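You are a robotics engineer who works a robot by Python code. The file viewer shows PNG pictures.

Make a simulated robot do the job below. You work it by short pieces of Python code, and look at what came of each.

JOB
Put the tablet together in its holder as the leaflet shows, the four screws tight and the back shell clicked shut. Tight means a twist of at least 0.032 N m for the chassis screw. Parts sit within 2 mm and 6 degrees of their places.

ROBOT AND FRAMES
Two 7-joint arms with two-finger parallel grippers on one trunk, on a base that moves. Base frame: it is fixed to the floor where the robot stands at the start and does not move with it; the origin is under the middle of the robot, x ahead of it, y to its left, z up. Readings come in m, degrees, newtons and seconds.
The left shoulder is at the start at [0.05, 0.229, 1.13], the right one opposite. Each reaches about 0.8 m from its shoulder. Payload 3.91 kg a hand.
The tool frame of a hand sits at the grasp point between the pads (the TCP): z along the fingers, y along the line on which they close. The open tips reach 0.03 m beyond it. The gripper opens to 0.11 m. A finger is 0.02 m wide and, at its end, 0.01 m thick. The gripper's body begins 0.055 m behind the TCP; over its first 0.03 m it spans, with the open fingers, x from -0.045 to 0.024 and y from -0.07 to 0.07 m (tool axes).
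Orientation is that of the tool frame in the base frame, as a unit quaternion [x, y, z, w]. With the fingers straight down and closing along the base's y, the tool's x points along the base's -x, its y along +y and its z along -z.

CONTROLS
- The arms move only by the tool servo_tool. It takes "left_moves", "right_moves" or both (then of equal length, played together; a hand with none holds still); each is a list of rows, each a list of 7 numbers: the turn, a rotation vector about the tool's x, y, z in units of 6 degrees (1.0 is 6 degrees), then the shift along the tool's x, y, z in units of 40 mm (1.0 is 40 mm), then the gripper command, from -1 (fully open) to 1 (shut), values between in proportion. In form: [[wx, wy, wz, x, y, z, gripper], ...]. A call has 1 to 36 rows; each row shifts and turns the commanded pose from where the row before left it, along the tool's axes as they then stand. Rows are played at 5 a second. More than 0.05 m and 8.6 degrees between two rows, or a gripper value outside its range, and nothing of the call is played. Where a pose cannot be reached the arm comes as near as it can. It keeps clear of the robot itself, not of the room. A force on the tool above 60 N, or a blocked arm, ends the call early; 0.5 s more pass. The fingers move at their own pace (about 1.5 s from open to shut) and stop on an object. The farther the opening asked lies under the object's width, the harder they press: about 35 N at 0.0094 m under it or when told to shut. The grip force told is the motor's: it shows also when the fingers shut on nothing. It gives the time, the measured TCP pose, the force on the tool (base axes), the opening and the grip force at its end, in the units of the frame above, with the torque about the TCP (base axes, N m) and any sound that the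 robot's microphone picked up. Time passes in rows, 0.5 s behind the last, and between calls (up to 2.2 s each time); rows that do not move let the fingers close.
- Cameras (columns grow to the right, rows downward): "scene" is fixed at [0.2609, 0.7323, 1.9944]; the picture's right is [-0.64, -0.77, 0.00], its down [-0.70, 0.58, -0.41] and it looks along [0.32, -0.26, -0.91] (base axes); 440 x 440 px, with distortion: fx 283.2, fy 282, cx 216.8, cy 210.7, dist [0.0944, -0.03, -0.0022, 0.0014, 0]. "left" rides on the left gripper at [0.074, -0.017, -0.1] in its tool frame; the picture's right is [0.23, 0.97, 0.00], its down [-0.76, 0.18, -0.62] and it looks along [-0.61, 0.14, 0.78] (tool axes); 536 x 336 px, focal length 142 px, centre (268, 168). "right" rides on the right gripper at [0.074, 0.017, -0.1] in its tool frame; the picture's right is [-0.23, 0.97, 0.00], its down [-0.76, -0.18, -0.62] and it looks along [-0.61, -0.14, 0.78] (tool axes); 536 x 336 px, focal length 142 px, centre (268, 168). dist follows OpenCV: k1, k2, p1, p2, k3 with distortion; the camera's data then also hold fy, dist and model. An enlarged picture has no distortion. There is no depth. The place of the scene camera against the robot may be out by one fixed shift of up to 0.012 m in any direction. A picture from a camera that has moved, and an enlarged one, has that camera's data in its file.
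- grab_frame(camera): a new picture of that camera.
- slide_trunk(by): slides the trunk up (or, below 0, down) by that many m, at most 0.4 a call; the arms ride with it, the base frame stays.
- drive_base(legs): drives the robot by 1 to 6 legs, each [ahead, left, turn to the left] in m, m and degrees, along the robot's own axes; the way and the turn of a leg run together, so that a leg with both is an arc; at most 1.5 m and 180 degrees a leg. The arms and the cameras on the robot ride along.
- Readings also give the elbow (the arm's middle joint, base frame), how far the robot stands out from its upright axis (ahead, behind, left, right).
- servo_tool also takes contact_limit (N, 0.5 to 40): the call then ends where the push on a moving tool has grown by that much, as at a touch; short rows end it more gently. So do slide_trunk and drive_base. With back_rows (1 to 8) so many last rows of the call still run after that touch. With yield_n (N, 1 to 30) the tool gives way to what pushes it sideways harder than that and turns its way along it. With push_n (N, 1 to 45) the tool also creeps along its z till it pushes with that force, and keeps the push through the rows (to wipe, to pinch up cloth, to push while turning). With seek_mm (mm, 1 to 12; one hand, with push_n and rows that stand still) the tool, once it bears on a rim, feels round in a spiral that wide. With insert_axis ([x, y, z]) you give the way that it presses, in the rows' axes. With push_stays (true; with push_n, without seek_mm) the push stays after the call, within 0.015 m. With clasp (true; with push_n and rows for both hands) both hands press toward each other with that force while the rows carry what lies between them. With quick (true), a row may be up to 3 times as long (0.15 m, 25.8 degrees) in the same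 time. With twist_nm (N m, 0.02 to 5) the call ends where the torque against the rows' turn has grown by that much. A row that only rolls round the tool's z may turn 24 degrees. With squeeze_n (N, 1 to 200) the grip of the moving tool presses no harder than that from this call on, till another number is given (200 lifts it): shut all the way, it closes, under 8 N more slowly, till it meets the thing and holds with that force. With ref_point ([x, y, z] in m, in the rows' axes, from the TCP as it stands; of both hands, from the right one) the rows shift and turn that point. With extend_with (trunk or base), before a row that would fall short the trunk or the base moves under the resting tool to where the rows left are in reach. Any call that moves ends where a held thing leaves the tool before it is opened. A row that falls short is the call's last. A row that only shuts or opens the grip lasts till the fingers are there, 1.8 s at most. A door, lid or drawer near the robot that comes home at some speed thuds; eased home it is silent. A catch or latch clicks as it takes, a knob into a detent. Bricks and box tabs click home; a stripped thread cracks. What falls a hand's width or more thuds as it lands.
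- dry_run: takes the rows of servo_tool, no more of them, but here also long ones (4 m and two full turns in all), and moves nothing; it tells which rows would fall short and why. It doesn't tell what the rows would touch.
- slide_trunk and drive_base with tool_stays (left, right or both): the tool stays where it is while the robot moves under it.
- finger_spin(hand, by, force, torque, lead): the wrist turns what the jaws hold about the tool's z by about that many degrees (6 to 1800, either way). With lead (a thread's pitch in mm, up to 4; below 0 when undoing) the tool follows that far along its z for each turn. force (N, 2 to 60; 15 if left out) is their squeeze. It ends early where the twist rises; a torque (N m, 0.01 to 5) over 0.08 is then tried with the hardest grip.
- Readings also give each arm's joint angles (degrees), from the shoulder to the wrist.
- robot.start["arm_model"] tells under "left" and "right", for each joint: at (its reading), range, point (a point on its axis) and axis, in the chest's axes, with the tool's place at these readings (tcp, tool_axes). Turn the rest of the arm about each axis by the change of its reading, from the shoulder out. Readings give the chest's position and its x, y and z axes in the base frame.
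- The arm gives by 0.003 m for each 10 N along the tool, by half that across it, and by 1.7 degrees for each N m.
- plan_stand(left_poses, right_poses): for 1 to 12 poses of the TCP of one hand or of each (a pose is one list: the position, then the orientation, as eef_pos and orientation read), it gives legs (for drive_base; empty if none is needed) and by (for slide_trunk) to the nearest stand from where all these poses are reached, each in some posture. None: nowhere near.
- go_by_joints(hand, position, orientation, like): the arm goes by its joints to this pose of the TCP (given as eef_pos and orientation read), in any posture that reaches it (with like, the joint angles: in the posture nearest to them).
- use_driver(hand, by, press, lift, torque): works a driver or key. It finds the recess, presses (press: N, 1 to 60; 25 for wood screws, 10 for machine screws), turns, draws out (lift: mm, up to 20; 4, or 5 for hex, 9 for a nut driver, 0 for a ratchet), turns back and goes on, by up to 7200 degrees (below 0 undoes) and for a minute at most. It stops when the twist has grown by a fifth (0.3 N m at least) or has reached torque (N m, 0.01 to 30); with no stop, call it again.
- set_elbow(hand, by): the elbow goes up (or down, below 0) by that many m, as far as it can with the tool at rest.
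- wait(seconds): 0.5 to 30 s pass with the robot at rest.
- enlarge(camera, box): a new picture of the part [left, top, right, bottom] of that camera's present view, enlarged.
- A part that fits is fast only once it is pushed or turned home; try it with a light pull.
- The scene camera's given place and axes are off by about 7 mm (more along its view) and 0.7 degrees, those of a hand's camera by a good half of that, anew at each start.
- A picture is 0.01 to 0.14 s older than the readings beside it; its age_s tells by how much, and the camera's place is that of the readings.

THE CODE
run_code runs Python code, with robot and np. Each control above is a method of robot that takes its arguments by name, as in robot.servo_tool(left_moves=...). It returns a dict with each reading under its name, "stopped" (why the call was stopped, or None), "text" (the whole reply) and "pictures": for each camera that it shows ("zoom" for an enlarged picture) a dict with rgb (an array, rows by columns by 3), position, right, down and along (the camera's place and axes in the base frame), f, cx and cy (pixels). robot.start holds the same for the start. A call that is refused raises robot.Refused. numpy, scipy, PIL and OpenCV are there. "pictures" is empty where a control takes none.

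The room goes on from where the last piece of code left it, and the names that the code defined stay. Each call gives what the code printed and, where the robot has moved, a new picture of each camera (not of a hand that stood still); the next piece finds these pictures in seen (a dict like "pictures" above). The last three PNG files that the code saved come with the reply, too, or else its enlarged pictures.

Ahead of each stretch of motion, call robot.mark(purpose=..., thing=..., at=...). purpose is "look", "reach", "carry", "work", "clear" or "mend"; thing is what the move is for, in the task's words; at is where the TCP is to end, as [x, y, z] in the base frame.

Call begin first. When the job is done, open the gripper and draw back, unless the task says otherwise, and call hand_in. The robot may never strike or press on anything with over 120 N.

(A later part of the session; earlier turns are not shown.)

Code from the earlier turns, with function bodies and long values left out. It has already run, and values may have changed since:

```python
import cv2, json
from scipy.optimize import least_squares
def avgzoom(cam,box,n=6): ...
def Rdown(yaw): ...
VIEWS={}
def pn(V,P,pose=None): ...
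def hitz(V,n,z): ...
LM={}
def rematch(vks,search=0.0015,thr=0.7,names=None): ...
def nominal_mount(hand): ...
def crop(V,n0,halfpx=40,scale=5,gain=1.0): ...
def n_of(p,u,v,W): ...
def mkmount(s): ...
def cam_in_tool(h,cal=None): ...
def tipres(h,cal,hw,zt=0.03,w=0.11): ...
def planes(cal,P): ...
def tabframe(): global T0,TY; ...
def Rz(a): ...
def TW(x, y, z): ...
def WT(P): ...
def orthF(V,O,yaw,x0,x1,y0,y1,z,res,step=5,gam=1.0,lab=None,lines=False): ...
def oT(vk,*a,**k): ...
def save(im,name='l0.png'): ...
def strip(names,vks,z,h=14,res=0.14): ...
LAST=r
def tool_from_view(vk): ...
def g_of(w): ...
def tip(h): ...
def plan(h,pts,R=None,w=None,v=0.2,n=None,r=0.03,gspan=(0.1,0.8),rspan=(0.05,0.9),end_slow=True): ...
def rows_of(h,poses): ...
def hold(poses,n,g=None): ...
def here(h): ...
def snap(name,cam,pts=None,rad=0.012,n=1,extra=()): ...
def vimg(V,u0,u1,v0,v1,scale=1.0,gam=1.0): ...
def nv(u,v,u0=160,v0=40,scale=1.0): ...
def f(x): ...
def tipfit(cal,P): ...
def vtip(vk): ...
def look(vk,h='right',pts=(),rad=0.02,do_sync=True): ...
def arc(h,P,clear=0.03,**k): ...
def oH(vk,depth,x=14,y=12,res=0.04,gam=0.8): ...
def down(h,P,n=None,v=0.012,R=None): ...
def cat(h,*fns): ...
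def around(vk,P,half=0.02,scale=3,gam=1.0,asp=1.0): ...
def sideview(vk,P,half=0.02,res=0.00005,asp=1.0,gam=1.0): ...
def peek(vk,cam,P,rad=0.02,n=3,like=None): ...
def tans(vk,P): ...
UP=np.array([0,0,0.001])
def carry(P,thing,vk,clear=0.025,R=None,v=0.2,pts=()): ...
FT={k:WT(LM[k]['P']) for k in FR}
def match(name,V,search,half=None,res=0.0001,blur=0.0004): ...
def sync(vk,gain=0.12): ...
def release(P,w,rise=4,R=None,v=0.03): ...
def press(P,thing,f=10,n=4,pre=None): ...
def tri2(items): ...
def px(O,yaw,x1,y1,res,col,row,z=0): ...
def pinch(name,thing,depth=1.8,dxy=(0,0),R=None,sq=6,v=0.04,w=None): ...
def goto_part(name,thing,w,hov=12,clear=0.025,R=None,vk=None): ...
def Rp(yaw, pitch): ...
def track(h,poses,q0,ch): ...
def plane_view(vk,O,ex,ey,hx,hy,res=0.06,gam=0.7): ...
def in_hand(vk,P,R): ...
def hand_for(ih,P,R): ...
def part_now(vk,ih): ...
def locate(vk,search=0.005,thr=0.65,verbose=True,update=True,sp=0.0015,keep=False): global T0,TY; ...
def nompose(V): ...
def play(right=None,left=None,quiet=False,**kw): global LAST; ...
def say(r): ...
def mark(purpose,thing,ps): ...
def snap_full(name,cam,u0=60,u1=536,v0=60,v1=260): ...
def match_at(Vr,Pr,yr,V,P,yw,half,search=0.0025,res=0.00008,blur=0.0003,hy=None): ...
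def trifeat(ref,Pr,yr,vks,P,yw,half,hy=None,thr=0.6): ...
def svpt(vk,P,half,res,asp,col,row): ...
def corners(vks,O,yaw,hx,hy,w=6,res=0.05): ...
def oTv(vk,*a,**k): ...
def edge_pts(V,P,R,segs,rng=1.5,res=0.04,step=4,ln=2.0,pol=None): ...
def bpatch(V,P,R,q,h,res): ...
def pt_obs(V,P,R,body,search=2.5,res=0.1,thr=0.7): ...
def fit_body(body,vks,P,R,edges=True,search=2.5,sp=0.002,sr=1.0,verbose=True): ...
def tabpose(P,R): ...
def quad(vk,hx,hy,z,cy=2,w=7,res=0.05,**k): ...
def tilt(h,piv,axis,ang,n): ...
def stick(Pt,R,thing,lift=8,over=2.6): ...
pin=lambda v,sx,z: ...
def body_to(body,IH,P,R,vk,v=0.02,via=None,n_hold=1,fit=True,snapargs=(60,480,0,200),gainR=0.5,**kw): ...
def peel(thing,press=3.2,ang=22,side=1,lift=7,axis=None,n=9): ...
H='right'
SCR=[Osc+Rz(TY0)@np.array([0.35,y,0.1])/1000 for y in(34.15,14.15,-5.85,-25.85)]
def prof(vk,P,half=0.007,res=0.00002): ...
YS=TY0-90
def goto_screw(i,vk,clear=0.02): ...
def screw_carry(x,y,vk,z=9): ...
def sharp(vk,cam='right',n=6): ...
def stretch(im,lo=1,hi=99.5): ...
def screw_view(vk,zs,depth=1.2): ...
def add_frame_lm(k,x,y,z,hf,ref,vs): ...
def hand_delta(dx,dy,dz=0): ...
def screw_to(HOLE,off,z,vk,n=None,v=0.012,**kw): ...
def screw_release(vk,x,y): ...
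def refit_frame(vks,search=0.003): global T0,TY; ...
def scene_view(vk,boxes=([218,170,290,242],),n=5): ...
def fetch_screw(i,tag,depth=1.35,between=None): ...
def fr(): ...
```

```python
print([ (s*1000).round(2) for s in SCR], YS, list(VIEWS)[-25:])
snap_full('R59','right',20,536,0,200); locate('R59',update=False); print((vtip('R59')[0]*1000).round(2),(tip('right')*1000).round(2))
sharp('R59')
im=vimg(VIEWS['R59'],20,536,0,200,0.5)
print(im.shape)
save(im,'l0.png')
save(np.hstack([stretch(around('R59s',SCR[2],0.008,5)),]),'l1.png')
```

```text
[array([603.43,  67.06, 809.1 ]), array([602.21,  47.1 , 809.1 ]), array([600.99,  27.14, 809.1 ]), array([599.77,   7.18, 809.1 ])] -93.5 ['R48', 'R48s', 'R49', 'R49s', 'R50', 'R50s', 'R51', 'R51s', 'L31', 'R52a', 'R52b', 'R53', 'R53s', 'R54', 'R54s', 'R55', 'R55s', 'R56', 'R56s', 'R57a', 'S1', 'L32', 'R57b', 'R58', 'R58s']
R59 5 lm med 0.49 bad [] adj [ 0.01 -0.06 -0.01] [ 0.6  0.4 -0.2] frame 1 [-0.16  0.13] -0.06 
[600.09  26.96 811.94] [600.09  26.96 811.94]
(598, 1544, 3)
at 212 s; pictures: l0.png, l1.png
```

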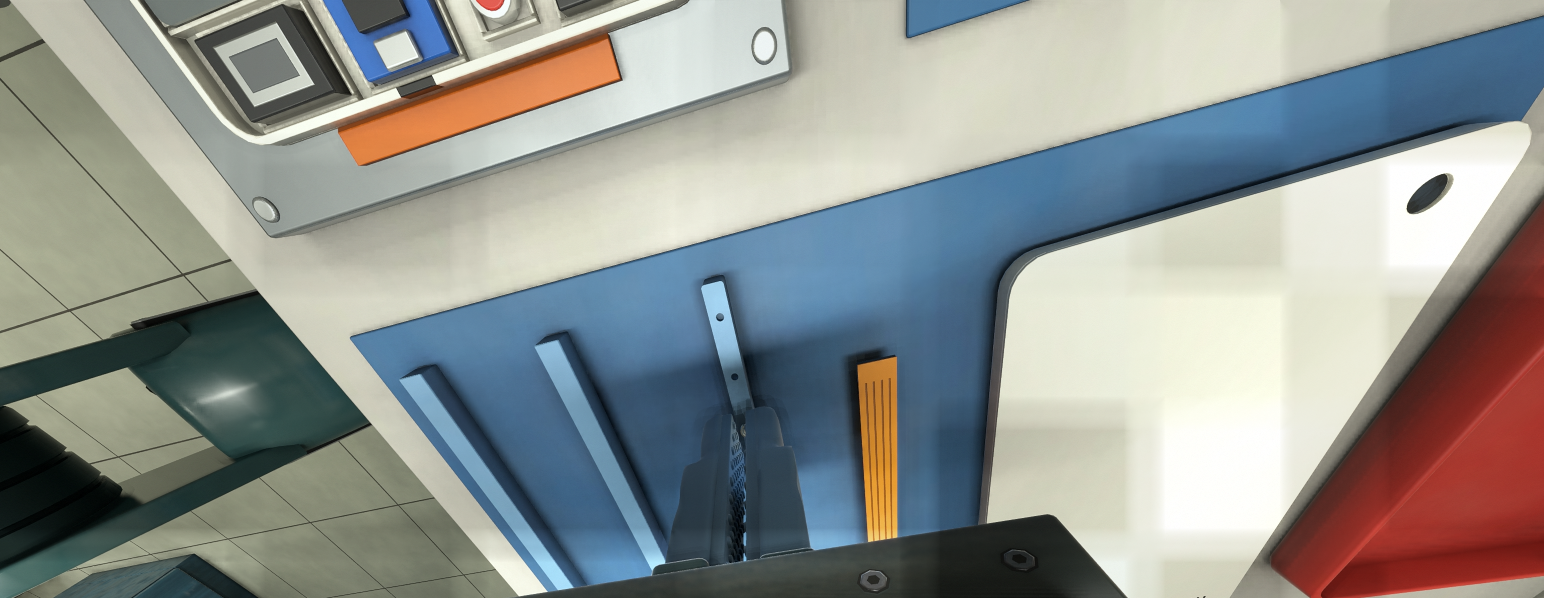

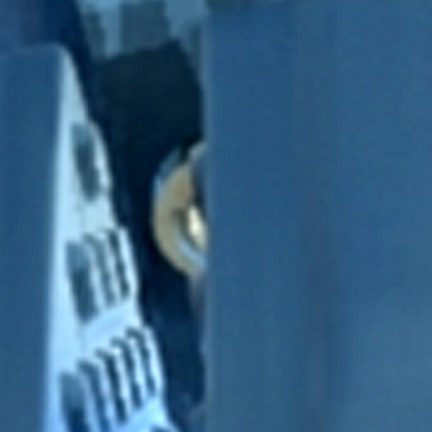

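```python
V=VIEWS['R59']
def lm_here(k,vk,P,half):
    LM[k]=dict(ref=vk,n=pn(VIEWS[vk],P),P=np.array(P,float),half=half,sd=0)
for k,P,hf in (('rh0',np.r_[SCR[0][:2],0.8063],0.003),('rh1',np.r_[SCR[1][:2],0.8063],0.003),('rend',np.array([0.604,0.077,0.8063]),0.004)):
    lm_here(k,'R59',P,hf)
lm_here('f1b','R59',np.array([0.6495,0.037,0.8066]),0.007)
for k in ('railS','o7','o8'):
    LM[k]['gone']=False; m=match(k,V,0.002); print(k,m and (round(m[1],2),((m[2]-LM[k]['P'])*1000).round(2))); LM[k]['gone']=True
ims=[orthF(V,np.array([0,0,0.]),0,590,665,20,85,806.3,0.1)]
save(ims[0],'l0.png')
H='right'
ps=hold(here(H),2,g_of(0.013))[1:]; mark('mend','screw (step 10)',ps); r=play(ps)
snap_full('R60',H,20,536,0,200); locate('R60',update=False); sync('R60',0.1); sharp('R60')
m=match_at(VIEWS['R45'],SCR[0],YS,VIEWS['R60s'],SCR[2],YS,0.0035); print(m and ((m[0]-SCR[2])*1000).round(2),m and m[1])
save(np.hstack([stretch(orthF(VIEWS['R60s'],SCR[2],YS,-7,7,-7,7,0,0.03)),stretch(orthF(VIEWS['R45'],SCR[0],YS,-7,7,-7,7,0,0.03))]),'l1.png')
```

```text
railS (0.84, array([0.03, 0.05, 0.  ]))
o7 (0.94, array([ 0.39, -0.2 ,  0.  ]))
o8 (0.95, array([-1.56,  0.47,  0.  ]))
right t 212.6 tip [600.1  27.  811.9] read-cmd [-0.7  0.  -0.4] [ 0.1 -0.1  0.1] F [-0.2, 0.3, 0.6] T [0.01, 0.01, 0.0] w 0.0125 gf 0.0
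R60 9 lm med 0.37 bad [] adj [-0.   -0.07 -0.01] [ 0.6  0.4 -0.2] frame 1 [-0.16  0.14] -0.06 
sync right [-0.03  0.09  0.05] [ 0.02 -0.08  0.06]
[ 0.46 -0.3   0.  ] 0.707344651222229
at 213 s; pictures: scene, right, l0.png, l1.png
```

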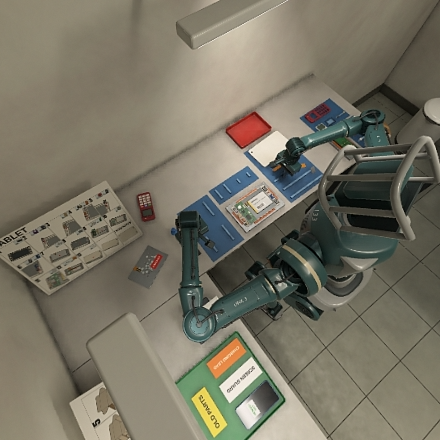

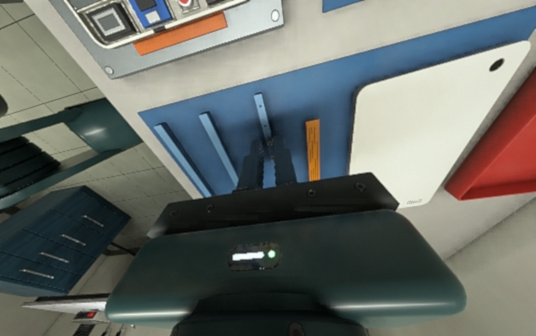

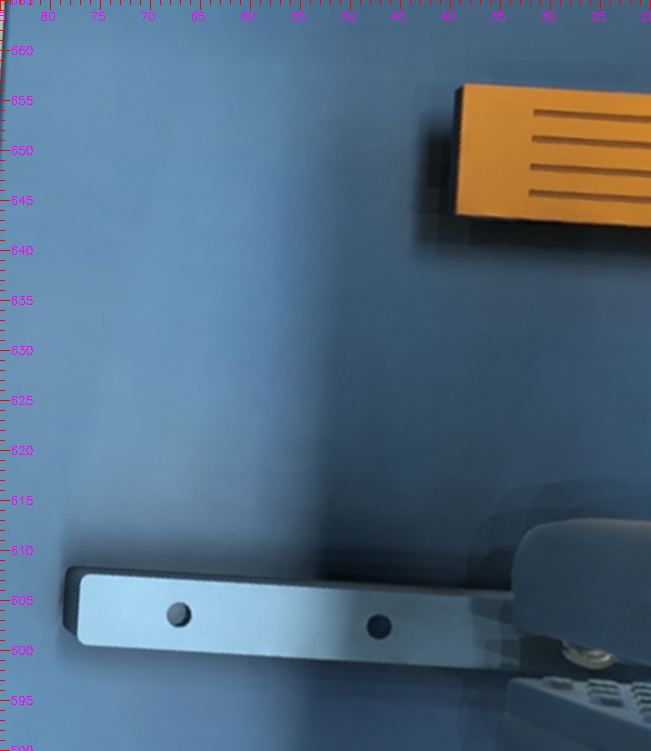

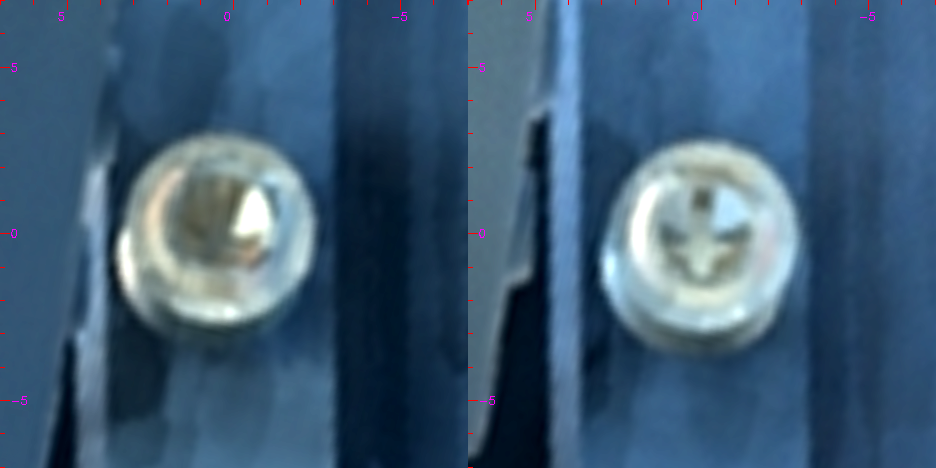

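```python
Ps=SCR[2]+np.array([0.0004,-0.0002,0]); depth=1.35
ps=hold(plan(H,[Ps-depth*UP],R=Rdown(YS),v=0.02),1); mark('mend','screw (step 10)',ps); r=play(ps)
snap_full('R61',H,20,536,0,200); locate('R61',update=False); sync('R61',0.1); e=(tip(H)-Ps)@Rz(YS)*1000; print(' at head',e.round(2))
dz=np.clip(-depth-e[2],-1,0.4)
ps=hold(down(H,tip(H)+dz*UP,n=1),3,g_of(0.0032)); r=play(ps,squeeze_n=12)
snap_full('R62',H,20,536,0,200); locate('R62',update=False); sync('R62',0.1); print((tip(H)-Ps)@Rz(YS)*1000)
sharp('R62'); save(stretch(oH('R62s',1.3,6,5,0.025)))
```

```text
right t 213.3 tip [601.4  26.9 807.8] read-cmd [-0.9 -0.8  1. ] [ 0.1 -0.1  0. ] F [-1.1, -0.5, -0.1] T [-0.01, 0.02, -0.02] w 0.0125 gf 0.0
R61 9 lm med 0.38 bad [] adj [ 0.02 -0.05  0.09] [0.5 1.5 0.5] frame 1 [-0.15  0.17] -0.06 
sync right [0.19 0.14 0.75] [ 0.05 -0.07  0.  ]
 at head [-0.15  0.18 -0.6 ]
right t 214.4 tip [601.6  27.1 807.8] read-cmd [-0.9 -1.5 -0. ] [ 0.1 -0.1  0.1] F [-0.3, 0.4, -0.4] T [0.04, -0.01, 0.01] w 0.007 gf 9.7
R62 9 lm med 0.39 bad [] adj [ 0.02 -0.03  0.02] [ 0.3  1.2 -0.2] frame 1 [-0.17  0.16] -0.07 
sync right [-0.34  0.29 -0.63] [ 0.04 -0.1   0.05]
[-0.41952664 -0.17415346 -1.98121503]
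at 214 s; pictures: scene, right, l0.png
```

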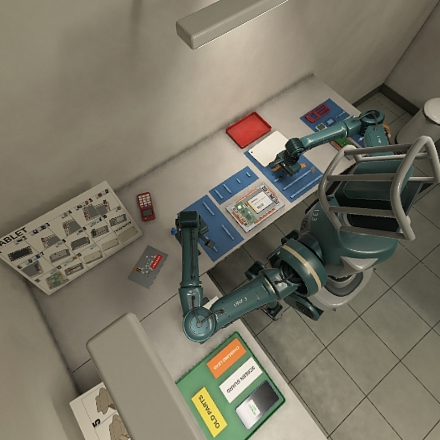

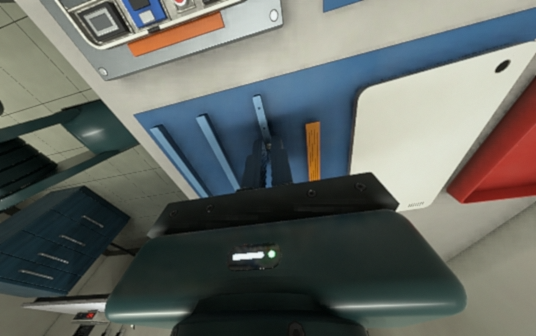

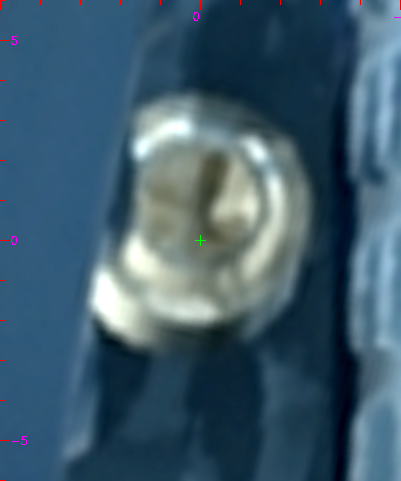

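```python
tgt=tip(H)+np.array([0.0001,-0.0003,0.0007])
ps=cat(H,lambda:hold(here(H),1,g_of(0.0105))[1:],lambda:hold(down(H,tgt,n=1),1)); mark('mend','screw (step 10)',ps); r=play(ps)
snap_full('R63',H,20,536,0,200); locate('R63',update=False); sync('R63',0.1); print((tip(H)-Ps)@Rz(YS)*1000)
```

```text
right t 215.2 tip [601.3  27.1 807.8] read-cmd [ 0.3 -1.4 -0.2] [ 0.1 -0.1  0.1] F [-0.2, -0.8, -0.9] T [-0.02, -0.03, 0.0] w 0.0103 gf 0.0
R63 9 lm med 0.33 bad [] adj [ 0.02 -0.02  0.08] [1.  1.5 0.8] frame 1 [-0.16  0.15] -0.06 
sync right [ 0.6  -0.25  0.3 ] [ 0.04 -0.11  0.06]
[ 0.08312829  0.55537633 -0.97973485]
at 215 s; pictures: scene, right, 3356_zoom.png, 3357_zoom.png, 3358_zoom.png
```

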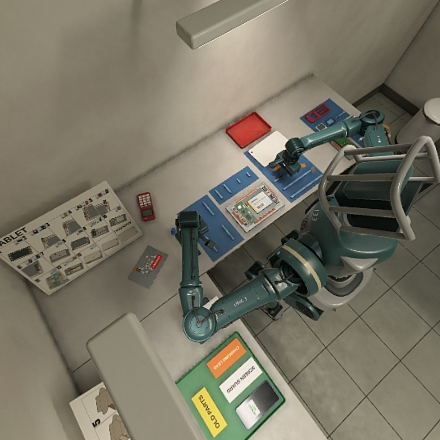

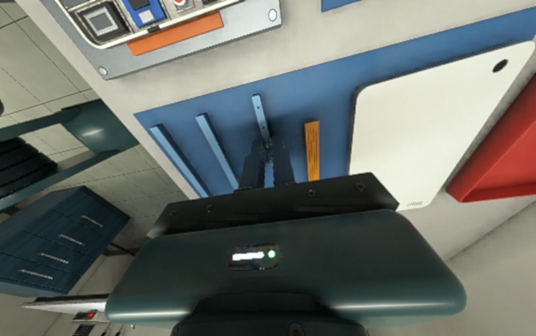

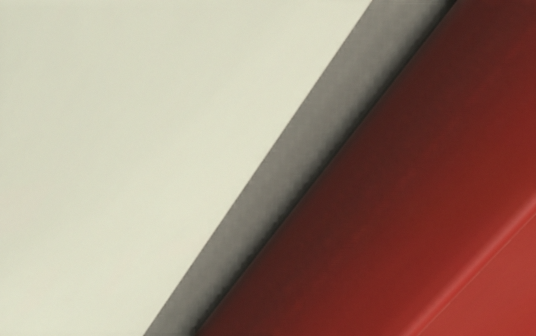

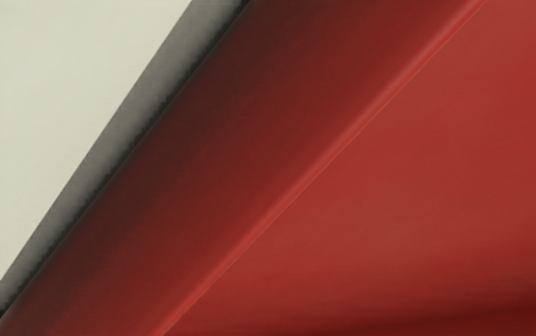

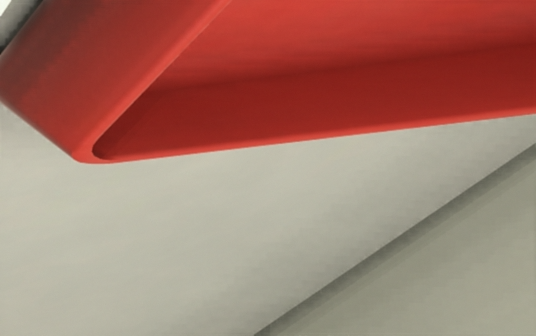

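```python
ps=hold(down(H,tip(H)+hand_delta(0,-0.3,-0.3),n=1),3,g_of(0.0032)); r=play(ps,squeeze_n=12)
snap_full('R64',H,20,536,0,200); locate('R64',update=False); sync('R64',0.1); print((tip(H)-Ps)@Rz(YS)*1000)
sharp('R64'); save(stretch(oH('R64s',1.3,6,5,0.025)))
```

```text
right t 216.6 tip [601.6  26.8 807.8] read-cmd [-1.2  0.3 -0.2] [-0.  -0.1  0.1] F [1.1, -0.8, 0.7] T [0.01, -0.01, 0.02] w 0.0045 gf 3.6
R64 9 lm med 0.31 bad [] adj [ 0.03 -0.05  0.05] [1.8 2.2 0.8] frame 1 [-0.16  0.14] -0.06 
sync right [-0.09  0.15 -0.28] [-0.07 -0.18  0.07]
[-0.0631576   0.15267731 -1.5602606 ]
at 217 s; pictures: scene, right, l0.png
```

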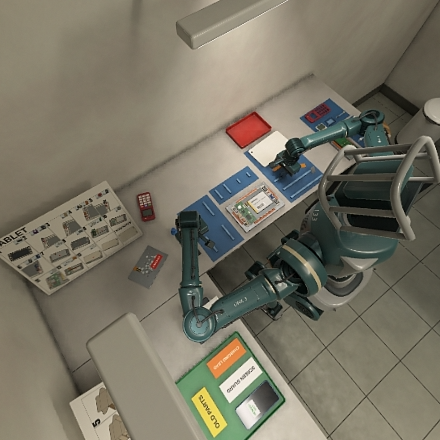

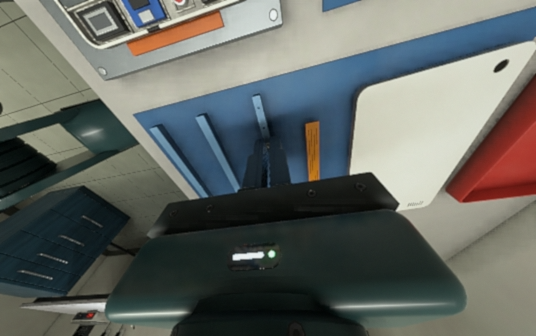

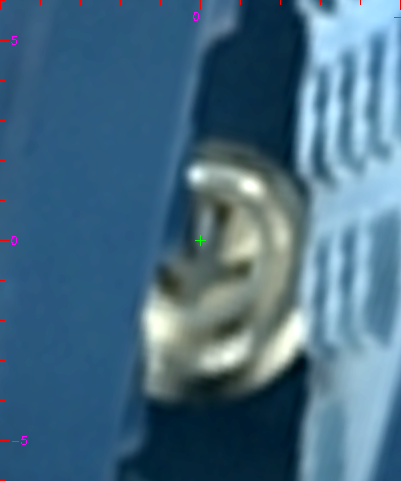

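```python
screw_carry(-54.65,60.1,'R65',9)
print(LAST['right_width'],LAST['right_grasp_force'])
save(screw_view('R65',1.65,1.5))
save(stretch(oTv('R65',-66,-40,45,80,1.65,0.05)),'l1.png')
```

```text
right t 220.6 tip [517.7 295.8 820.1] read-cmd [-1.2 -0.9  0.3] [-0.  -0.2  0.1] F [-0.4, 0.2, 0.0] T [-0.02, -0.01, 0.01] w 0.0051 gf 5.5
R65 9 lm med 0.79 bad ['fjack'] adj [ 0.11 -0.08 -0.06] [1.1 1.9 1.5] frame 4 [ 0.2  -0.27] 0.06 updated
sync right [-0.23  0.59  0.46] [-0.01 -0.2   0.03]
[-55.07433857  60.98484688   9.46073709]
0.0051 5.5
at 221 s; pictures: scene, right, l0.png, l1.png
```

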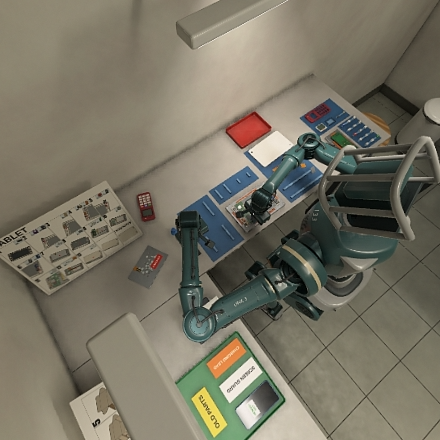

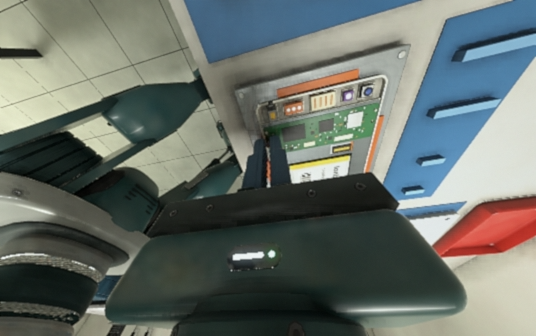

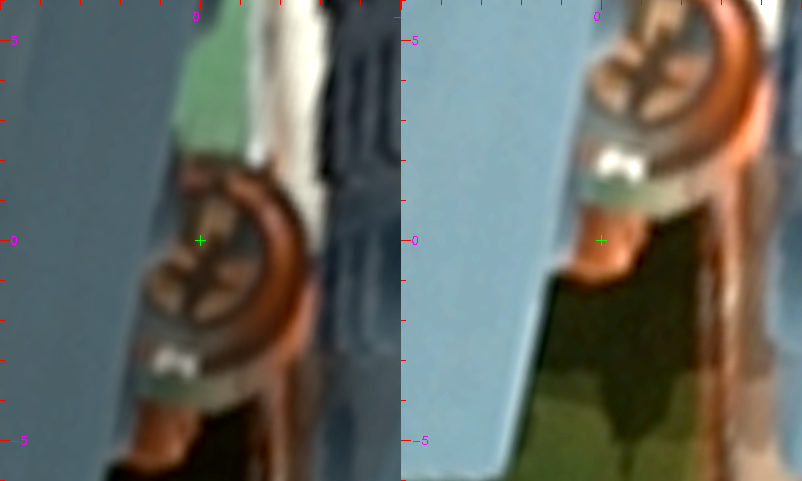

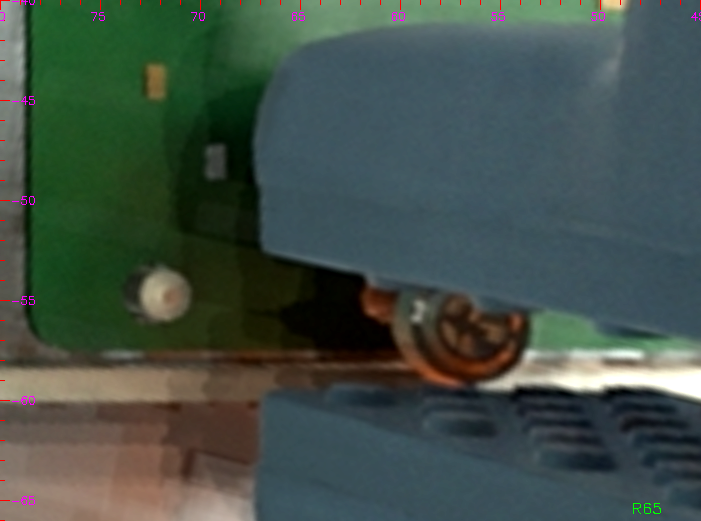

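```python
ims=[]
for vk in ('R48s','R49s','R53s','R54s','R65s'):
    if vk in VIEWS:
        print(vk,WT(vtip(vk)[0]).round(2))
        ims.append(stretch(oH(vk,1.3,8,4,0.03)))
save(np.hstack(ims))
peek('Lx','left',TW(-54.65,60.1,4),0.015,like='L31',n=6)
save(stretch(prof('Lx',TW(-54.65,60.1,4),0.012,0.00003)),'l1.png')
print([k for k in VIEWS][-60:])
```

```text
R48s [ 54.8  -60.36   9.78]
R49s [ 54.91 -59.15   4.84]
R53s [-55.48 -59.96   8.36]
R54s [-55.08 -60.14   5.51]
R65s [-55.07  60.98   9.46]
['L17', 'L18', 'L19', 'L20', 'L21', 'L22', 'L23', 'L24', 'L25', 'L26', 'L27', 'L28', 'L29', 'L30', 'R39', 'R40', 'R41', 'R42', 'R43', 'R44', 'R45', 'R46', 'R47', 'R48', 'R48s', 'R49', 'R49s', 'R50', 'R50s', 'R51', 'R51s', 'L31', 'R52a', 'R52b', 'R53', 'R53s', 'R54', 'R54s', 'R55', 'R55s', 'R56', 'R56s', 'R57a', 'S1', 'L32', 'R57b', 'R58', 'R58s', 'R59', 'R59s', 'R60', 'R60s', 'R61', 'R62', 'R62s', 'R63', 'R64', 'R64s', 'R65', 'R65s']
at 221 s; pictures: l0.png, l1.png
```

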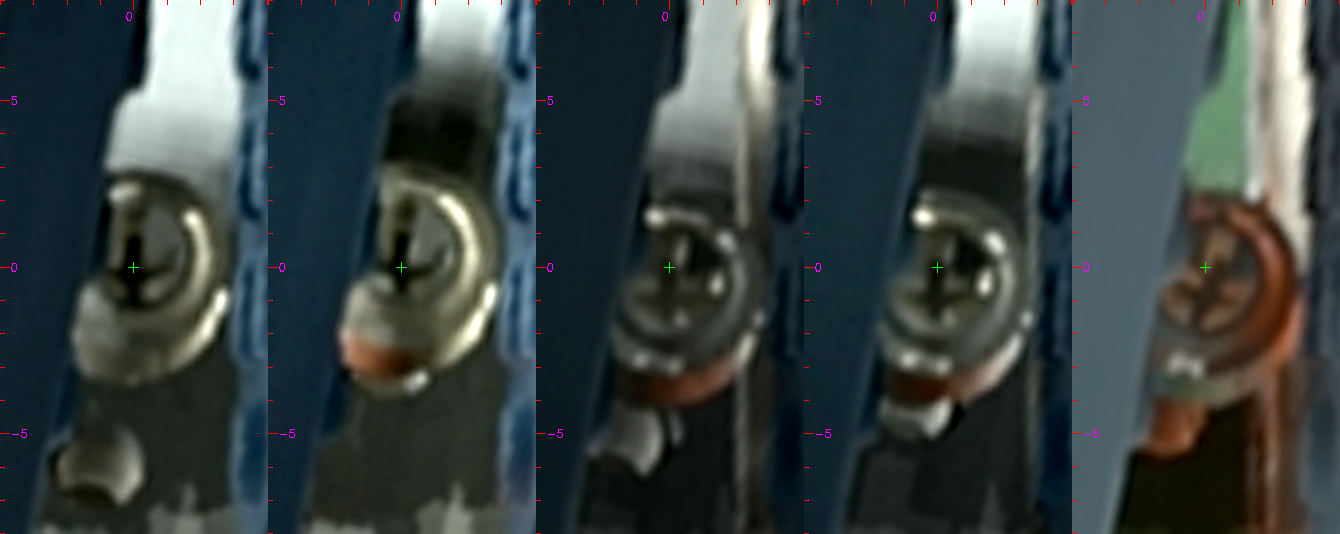

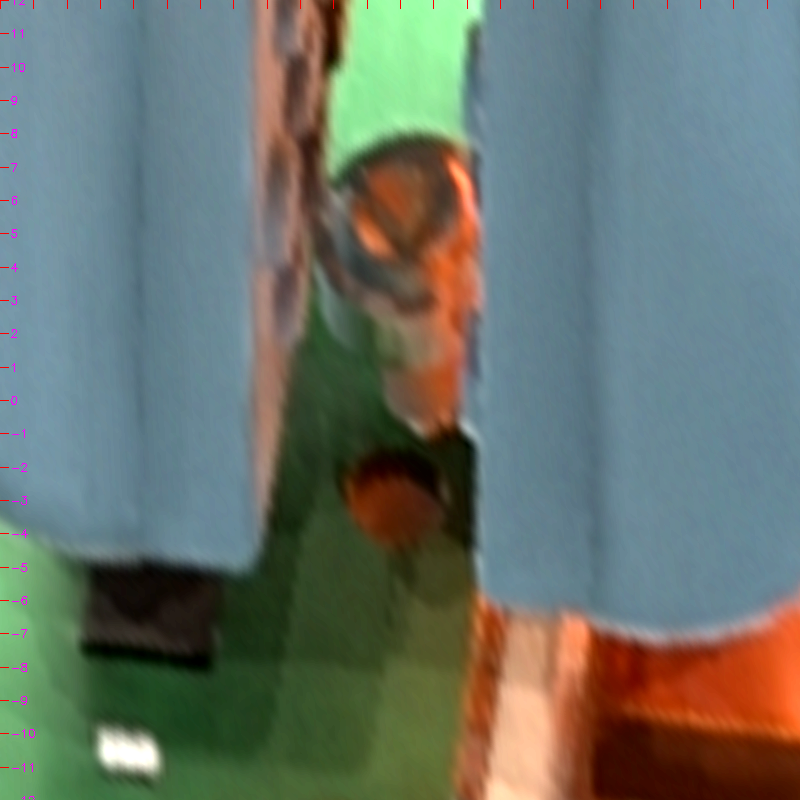

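```python
HOLE=tip(H)+hand_delta(0.65,0.4); OFF=(-0.5,0.0); print(WT(HOLE))
r=screw_to(HOLE,OFF,6.5,'R66',n=2)
save(screw_view('R66',1.65,1.5))
peek('Lx','left',TW(-54.65,60.1,4),0.015,like='L31',n=6)
save(stretch(prof('Lx',TW(-54.65,60.1,4),0.009,0.00003)),'l1.png')
```

```text
[-54.67489293  60.33450611   9.46099671]
right t 221.5 tip [517.8 295.2 817.6] read-cmd [-0.9  0.   1.6] [-0.  -0.1  0.1] F [-0.3, 0.5, -0.2] T [-0.04, 0.02, 0.0] w 0.0051 gf 4.8
R66 9 lm med 0.61 bad [] adj [ 0.09 -0.02  0.02] [ 0.3  1.1 -0.2] frame 4 [-0.04  0.03] 0.0 
sync right [-0.08 -0.33  0.45] [ 0.03 -0.19  0.04]
 screw-hole (hand axes) 0.33 -0.06 z 6.95
at 222 s; pictures: scene, l0.png, l1.png
```

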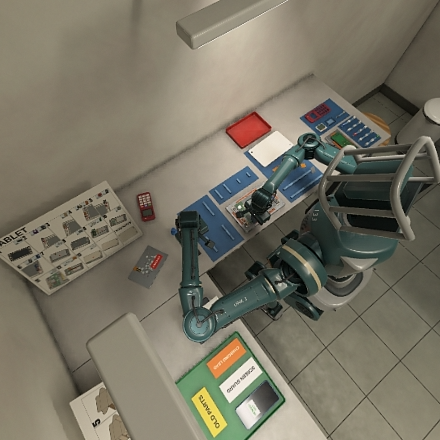

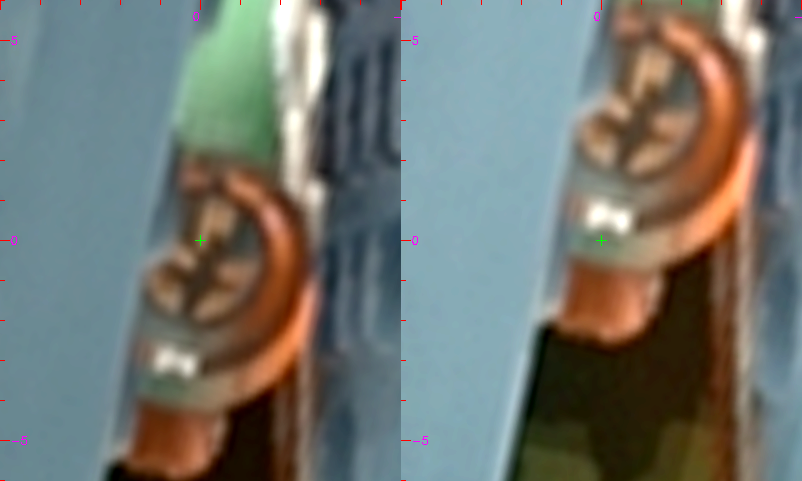

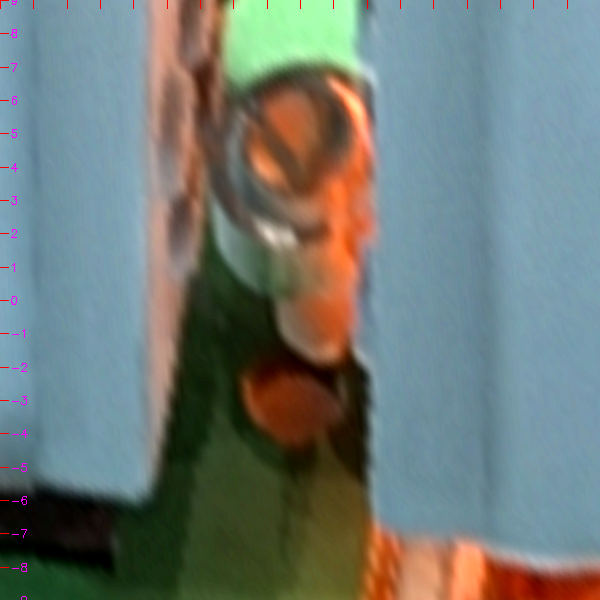

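```python
HOLE=tip(H)+hand_delta(-0.95,0.0); OFF=(-0.55,-0.6); print(WT(HOLE))
r=screw_to(HOLE,OFF,4.9,'R67',n=2)
save(screw_view('R67',1.65,1.5))
peek('Lx','left',TW(-54.65,60.1,4),0.015,like='L31',n=6)
save(stretch(prof('Lx',TW(-54.65,60.1,4),0.009,0.00003)),'l1.png')
```

```text
[-54.73102224  60.4537187    6.94564429]
right t 222.4 tip [518.3 295.2 816. ] read-cmd [-0.4 -1.2  0.2] [0.  0.  0.1] F [0.6, -1.1, 0.0] T [0.01, 0.02, -0.02] w 0.0052 gf 5.2
R67 9 lm med 1.02 bad [] adj [ 0.12 -0.08  0.  ] [0.5 1.7 0.9] frame 4 [0.08 0.01] -0.03 
sync right [-0.05  0.15 -0.31] [-0.05 -0.09  0.05]
 screw-hole (hand axes) -0.14 -0.06 z 4.59
at 222 s; pictures: scene, l0.png, l1.png
```

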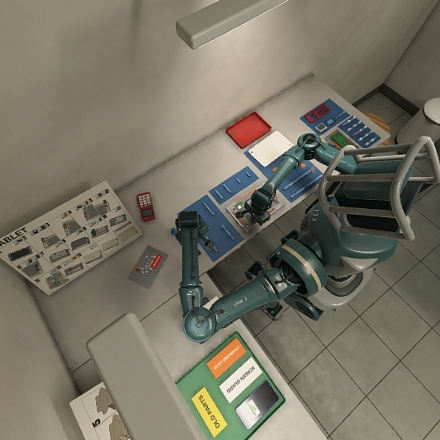

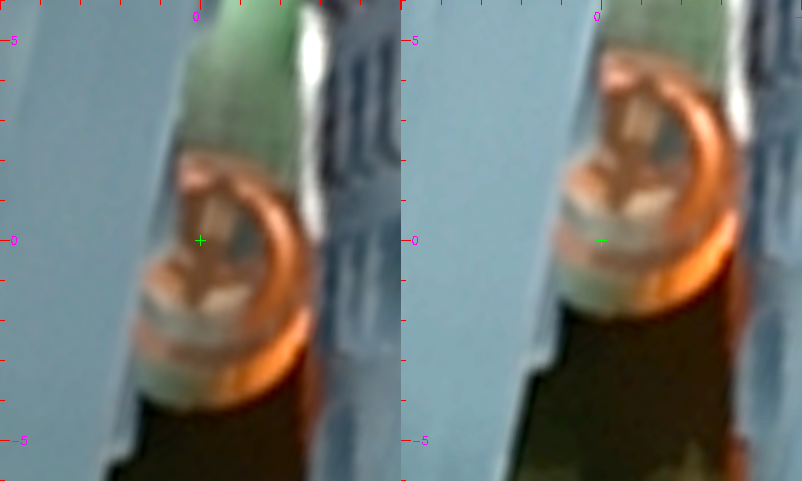

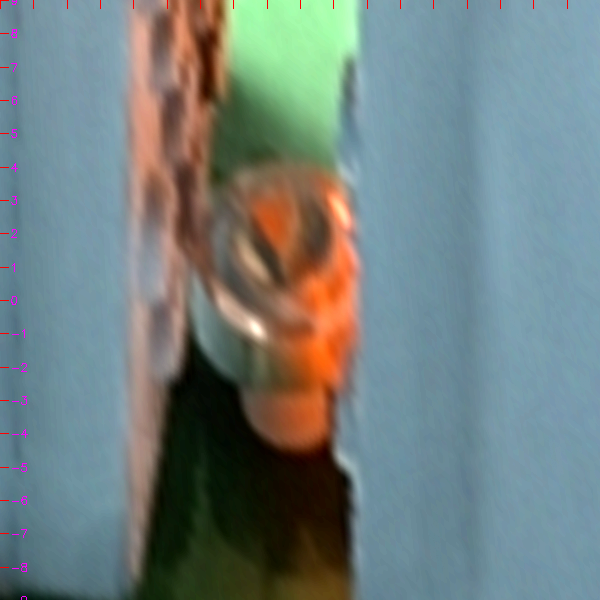

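```python
r=screw_to(HOLE,(-0.55,-0.25),3.3,'R68',n=2)
print(r['right_wrist_force'])
screw_release('R69',-54.65,60.1)
```

```text
right t 223.3 tip [518.  295.2 814.4] read-cmd [ 0.2 -0.1  0.1] [0.  0.  0.1] F [-0.4, -0.8, 0.3] T [0.02, 0.0, 0.01] w 0.0052 gf 5.4
R68 10 lm med 0.8 bad ['fjack', 'fnotchL'] adj [ 0.13 -0.04  0.  ] [1.  1.9 0. ] frame 5 [0.05 0.12] -0.07 
sync right [0.07 0.03 0.17] [-0.01 -0.1   0.03]
 screw-hole (hand axes) -0.03 0.07 z 3.47
[-0.4, -0.8, 0.3]
right t 224.8 tip [518.  295.3 820.6] read-cmd [-0.8 -1.8 -1.4] [ 0.1 -0.   0.2] F [0.0, 0.7, -0.3] T [0.04, -0.07, 0.0] w 0.0111 gf 0.1
R69 9 lm med 0.5 bad [] adj [ 0.11 -0.01  0.03] [ 0.8  1.2 -0.7] frame 4 [0.01 0.14] -0.06 
sync right [-0.51 -0.55 -0.23] [ 0.04 -0.02  0.15]
at 225 s; pictures: scene, right, l0.png
```

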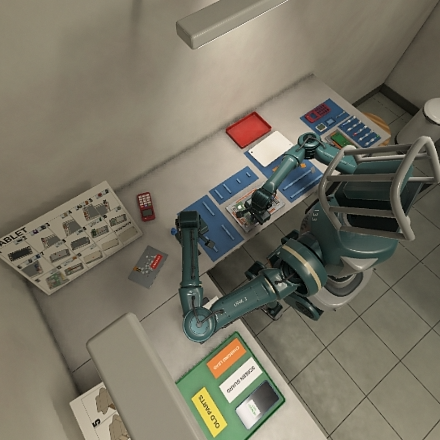

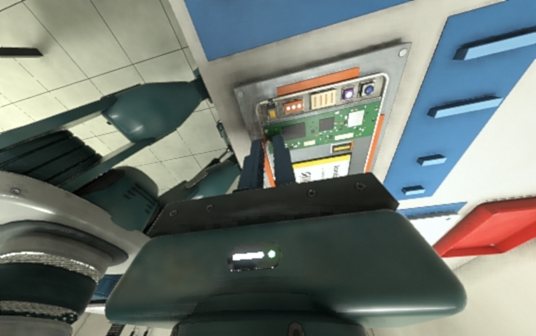

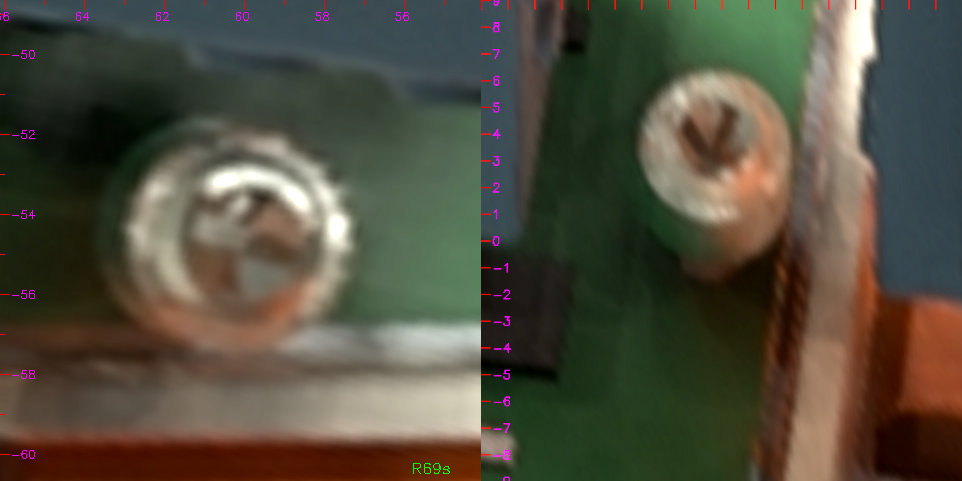

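```python
goto_screw(3,'R70',clear=0.012)
sharp('R70')
m=match_at(VIEWS['R45'],SCR[0],YS,VIEWS['R70s'],SCR[3],YS,0.0035); print(m and ((m[0]-SCR[3])*1000).round(2),m and m[1])
print((tip(H)-SCR[3])@Rz(YS)*1000)
save(np.hstack([stretch(orthF(VIEWS['R70s'],SCR[3],YS,-7,7,-7,7,0,0.03)),stretch(orthF(VIEWS['R45'],SCR[0],YS,-7,7,-7,7,0,0.03))]),'l1.png')
```

```text
right t 227.9 tip [599.8   7.2 815.1] read-cmd [ 0.  -1.  -1.2] [-0.1 -0.2  0.4] F [-0.5, 0.3, -0.1] T [0.01, 0.0, 0.01] w 0.0123 gf 0.1
R70 7 lm med 0.52 bad [] adj [ 0.02 -0.03 -0.04] [0.7 1.8 0.3] frame 0 [0. 0.] 0.0 
sync right [ 0.55  0.24 -1.11] [-0.1  -0.17  0.23]
[ 0.12 -0.09  0.  ] 0.8315550684928894
[-0.27445467  0.53516684  4.88977289]
at 228 s; pictures: scene, right, l1.png
```

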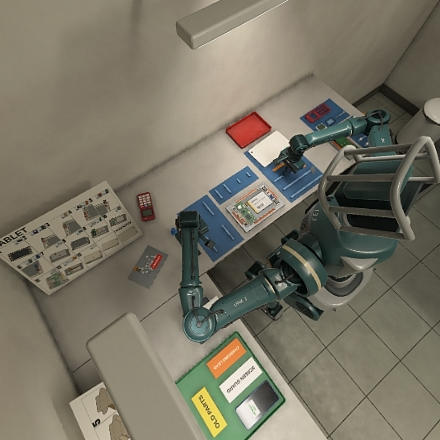

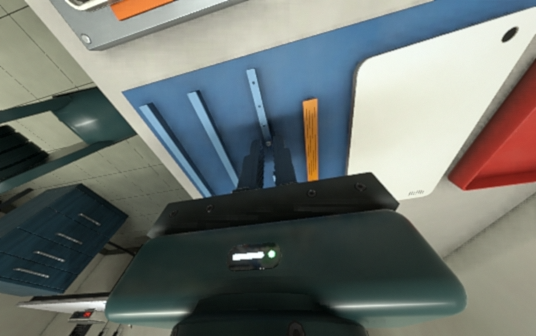

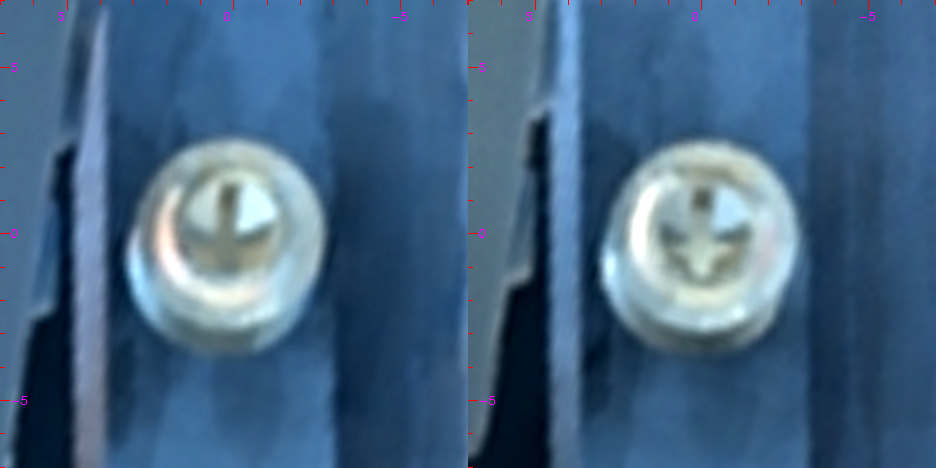

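```python
Ps=SCR[3]+np.array([0.0001,-0.0001,0])
ps=hold(plan(H,[Ps-1.6*UP],R=Rdown(YS),v=0.02),1); mark('reach','screw (step 10)',ps); r=play(ps)
snap_full('R71',H,20,536,0,200); locate('R71',update=False); sync('R71',0.1); e=(tip(H)-Ps)@Rz(YS)*1000; print(' at head',e.round(2))
sharp('R71'); save(stretch(oH('R71s',1.3,6,5,0.025)))
```

```text
right t 228.9 tip [599.9   7.1 807.5] read-cmd [-0.8 -1.   0.9] [-0.1 -0.2  0.4] F [-0.4, 0.6, 1.2] T [-0.01, -0.02, 0.02] w 0.0123 gf 0.0
R71 7 lm med 0.64 bad [] adj [ 0.02 -0.01 -0.  ] [ 1.   1.4 -0.2] frame 0 [0. 0.] 0.0 
sync right [0.16 0.31 0.62] [-0.12 -0.23  0.24]
 at head [-0.32  0.14 -0.98]
at 229 s; pictures: scene, right, l0.png
```

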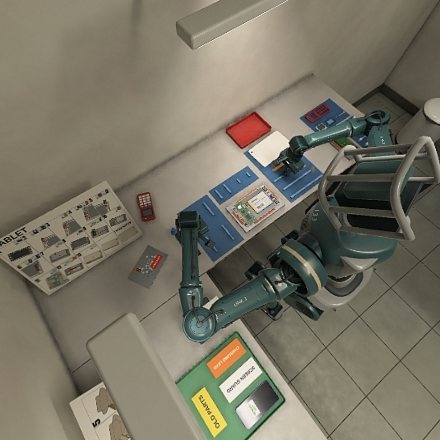

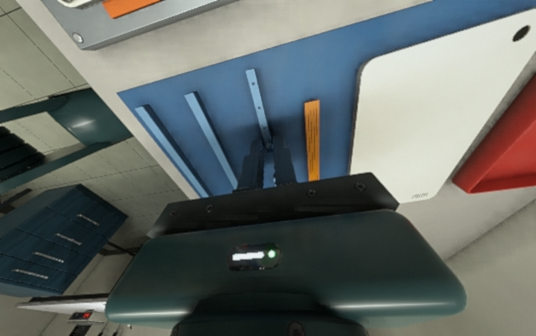

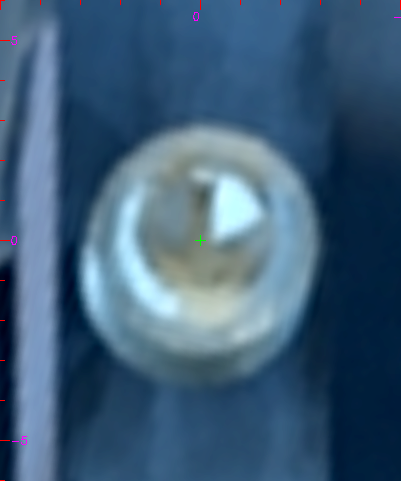

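```python
ps=hold(down(H,tip(H)+hand_delta(0,0,-0.2),n=1),3,g_of(0.0032)); r=play(ps,squeeze_n=12)
snap_full('R72',H,20,536,0,200); locate('R72',update=False); sync('R72',0.1); print((tip(H)-Ps)@Rz(YS)*1000)
sharp('R72'); save(stretch(oH('R72s',1.3,6,5,0.025)))
```

```text
right t 230.2 tip [600.    7.4 807.9] read-cmd [-0.7 -1.3  0.6] [ 0.3  0.1 -0.1] F [0.4, 0.3, -0.3] T [-0.02, -0.02, 0.04] w 0.0055 gf 6.8
R72 7 lm med 0.49 bad [] adj [ 0.02 -0.03 -0.01] [-0.1  1.5 -0.2] frame 0 [0. 0.] 0.0 
sync right [0.16 0.12 0.15] [ 0.2   0.14 -0.2 ]
[-0.44600441  0.293694   -1.0347072 ]
at 230 s; pictures: scene, right, l0.png
```

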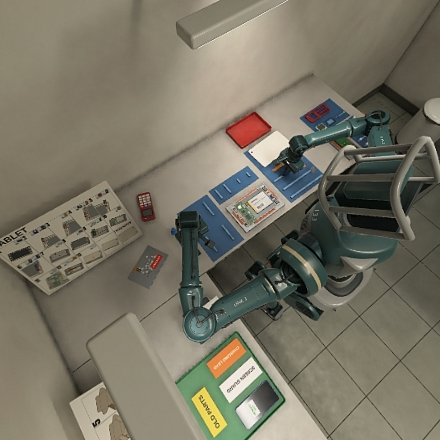

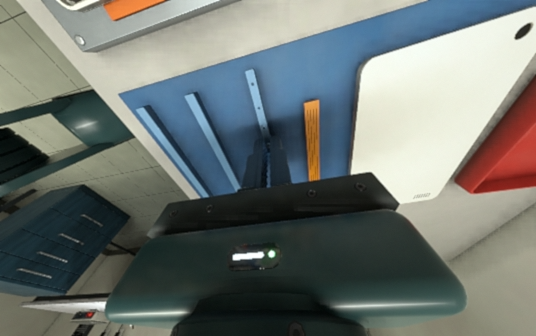

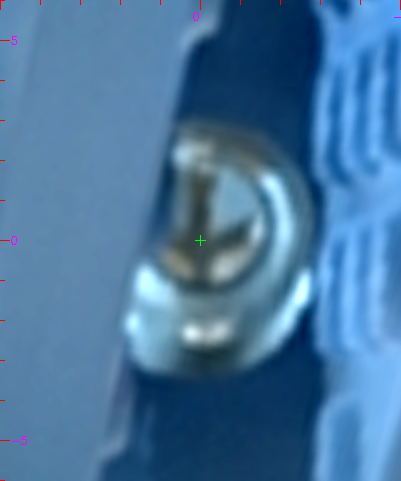

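```python
screw_carry(54.65,60.1,'R73',9.5)
print(LAST['right_width'],LAST['right_grasp_force'])
save(screw_view('R73',1.65,1.1))
peek('Lx','left',TW(54.65,60.1,4),0.015,like='L31',n=6)
save(stretch(prof('Lx',TW(54.65,60.1,4),0.012,0.00003)),'l1.png')
save(stretch(oTv('R73',30,66,45,80,1.65,0.05)),'l2.png')
```

```text
right t 234.3 tip [626.9 288.8 820.6] read-cmd [-1.5 -0.9  0.1] [ 0.2 -0.  -0.1] F [0.0, 0.3, -0.8] T [0.01, 0.03, -0.01] w 0.0055 gf 6.5
R73 8 lm med 0.35 bad ['o1'] adj [-0.02 -0.1  -0.01] [ 1.1  1.2 -0.8] frame 4 [0.1  0.18] -0.03 updated
sync right [ 0.79 -0.01  0.51] [ 0.11  0.05 -0.18]
[55.31888992 59.98035246 10.00832914]
0.0055 6.5
at 234 s; pictures: scene, right, l0.png, l1.png, l2.png
```

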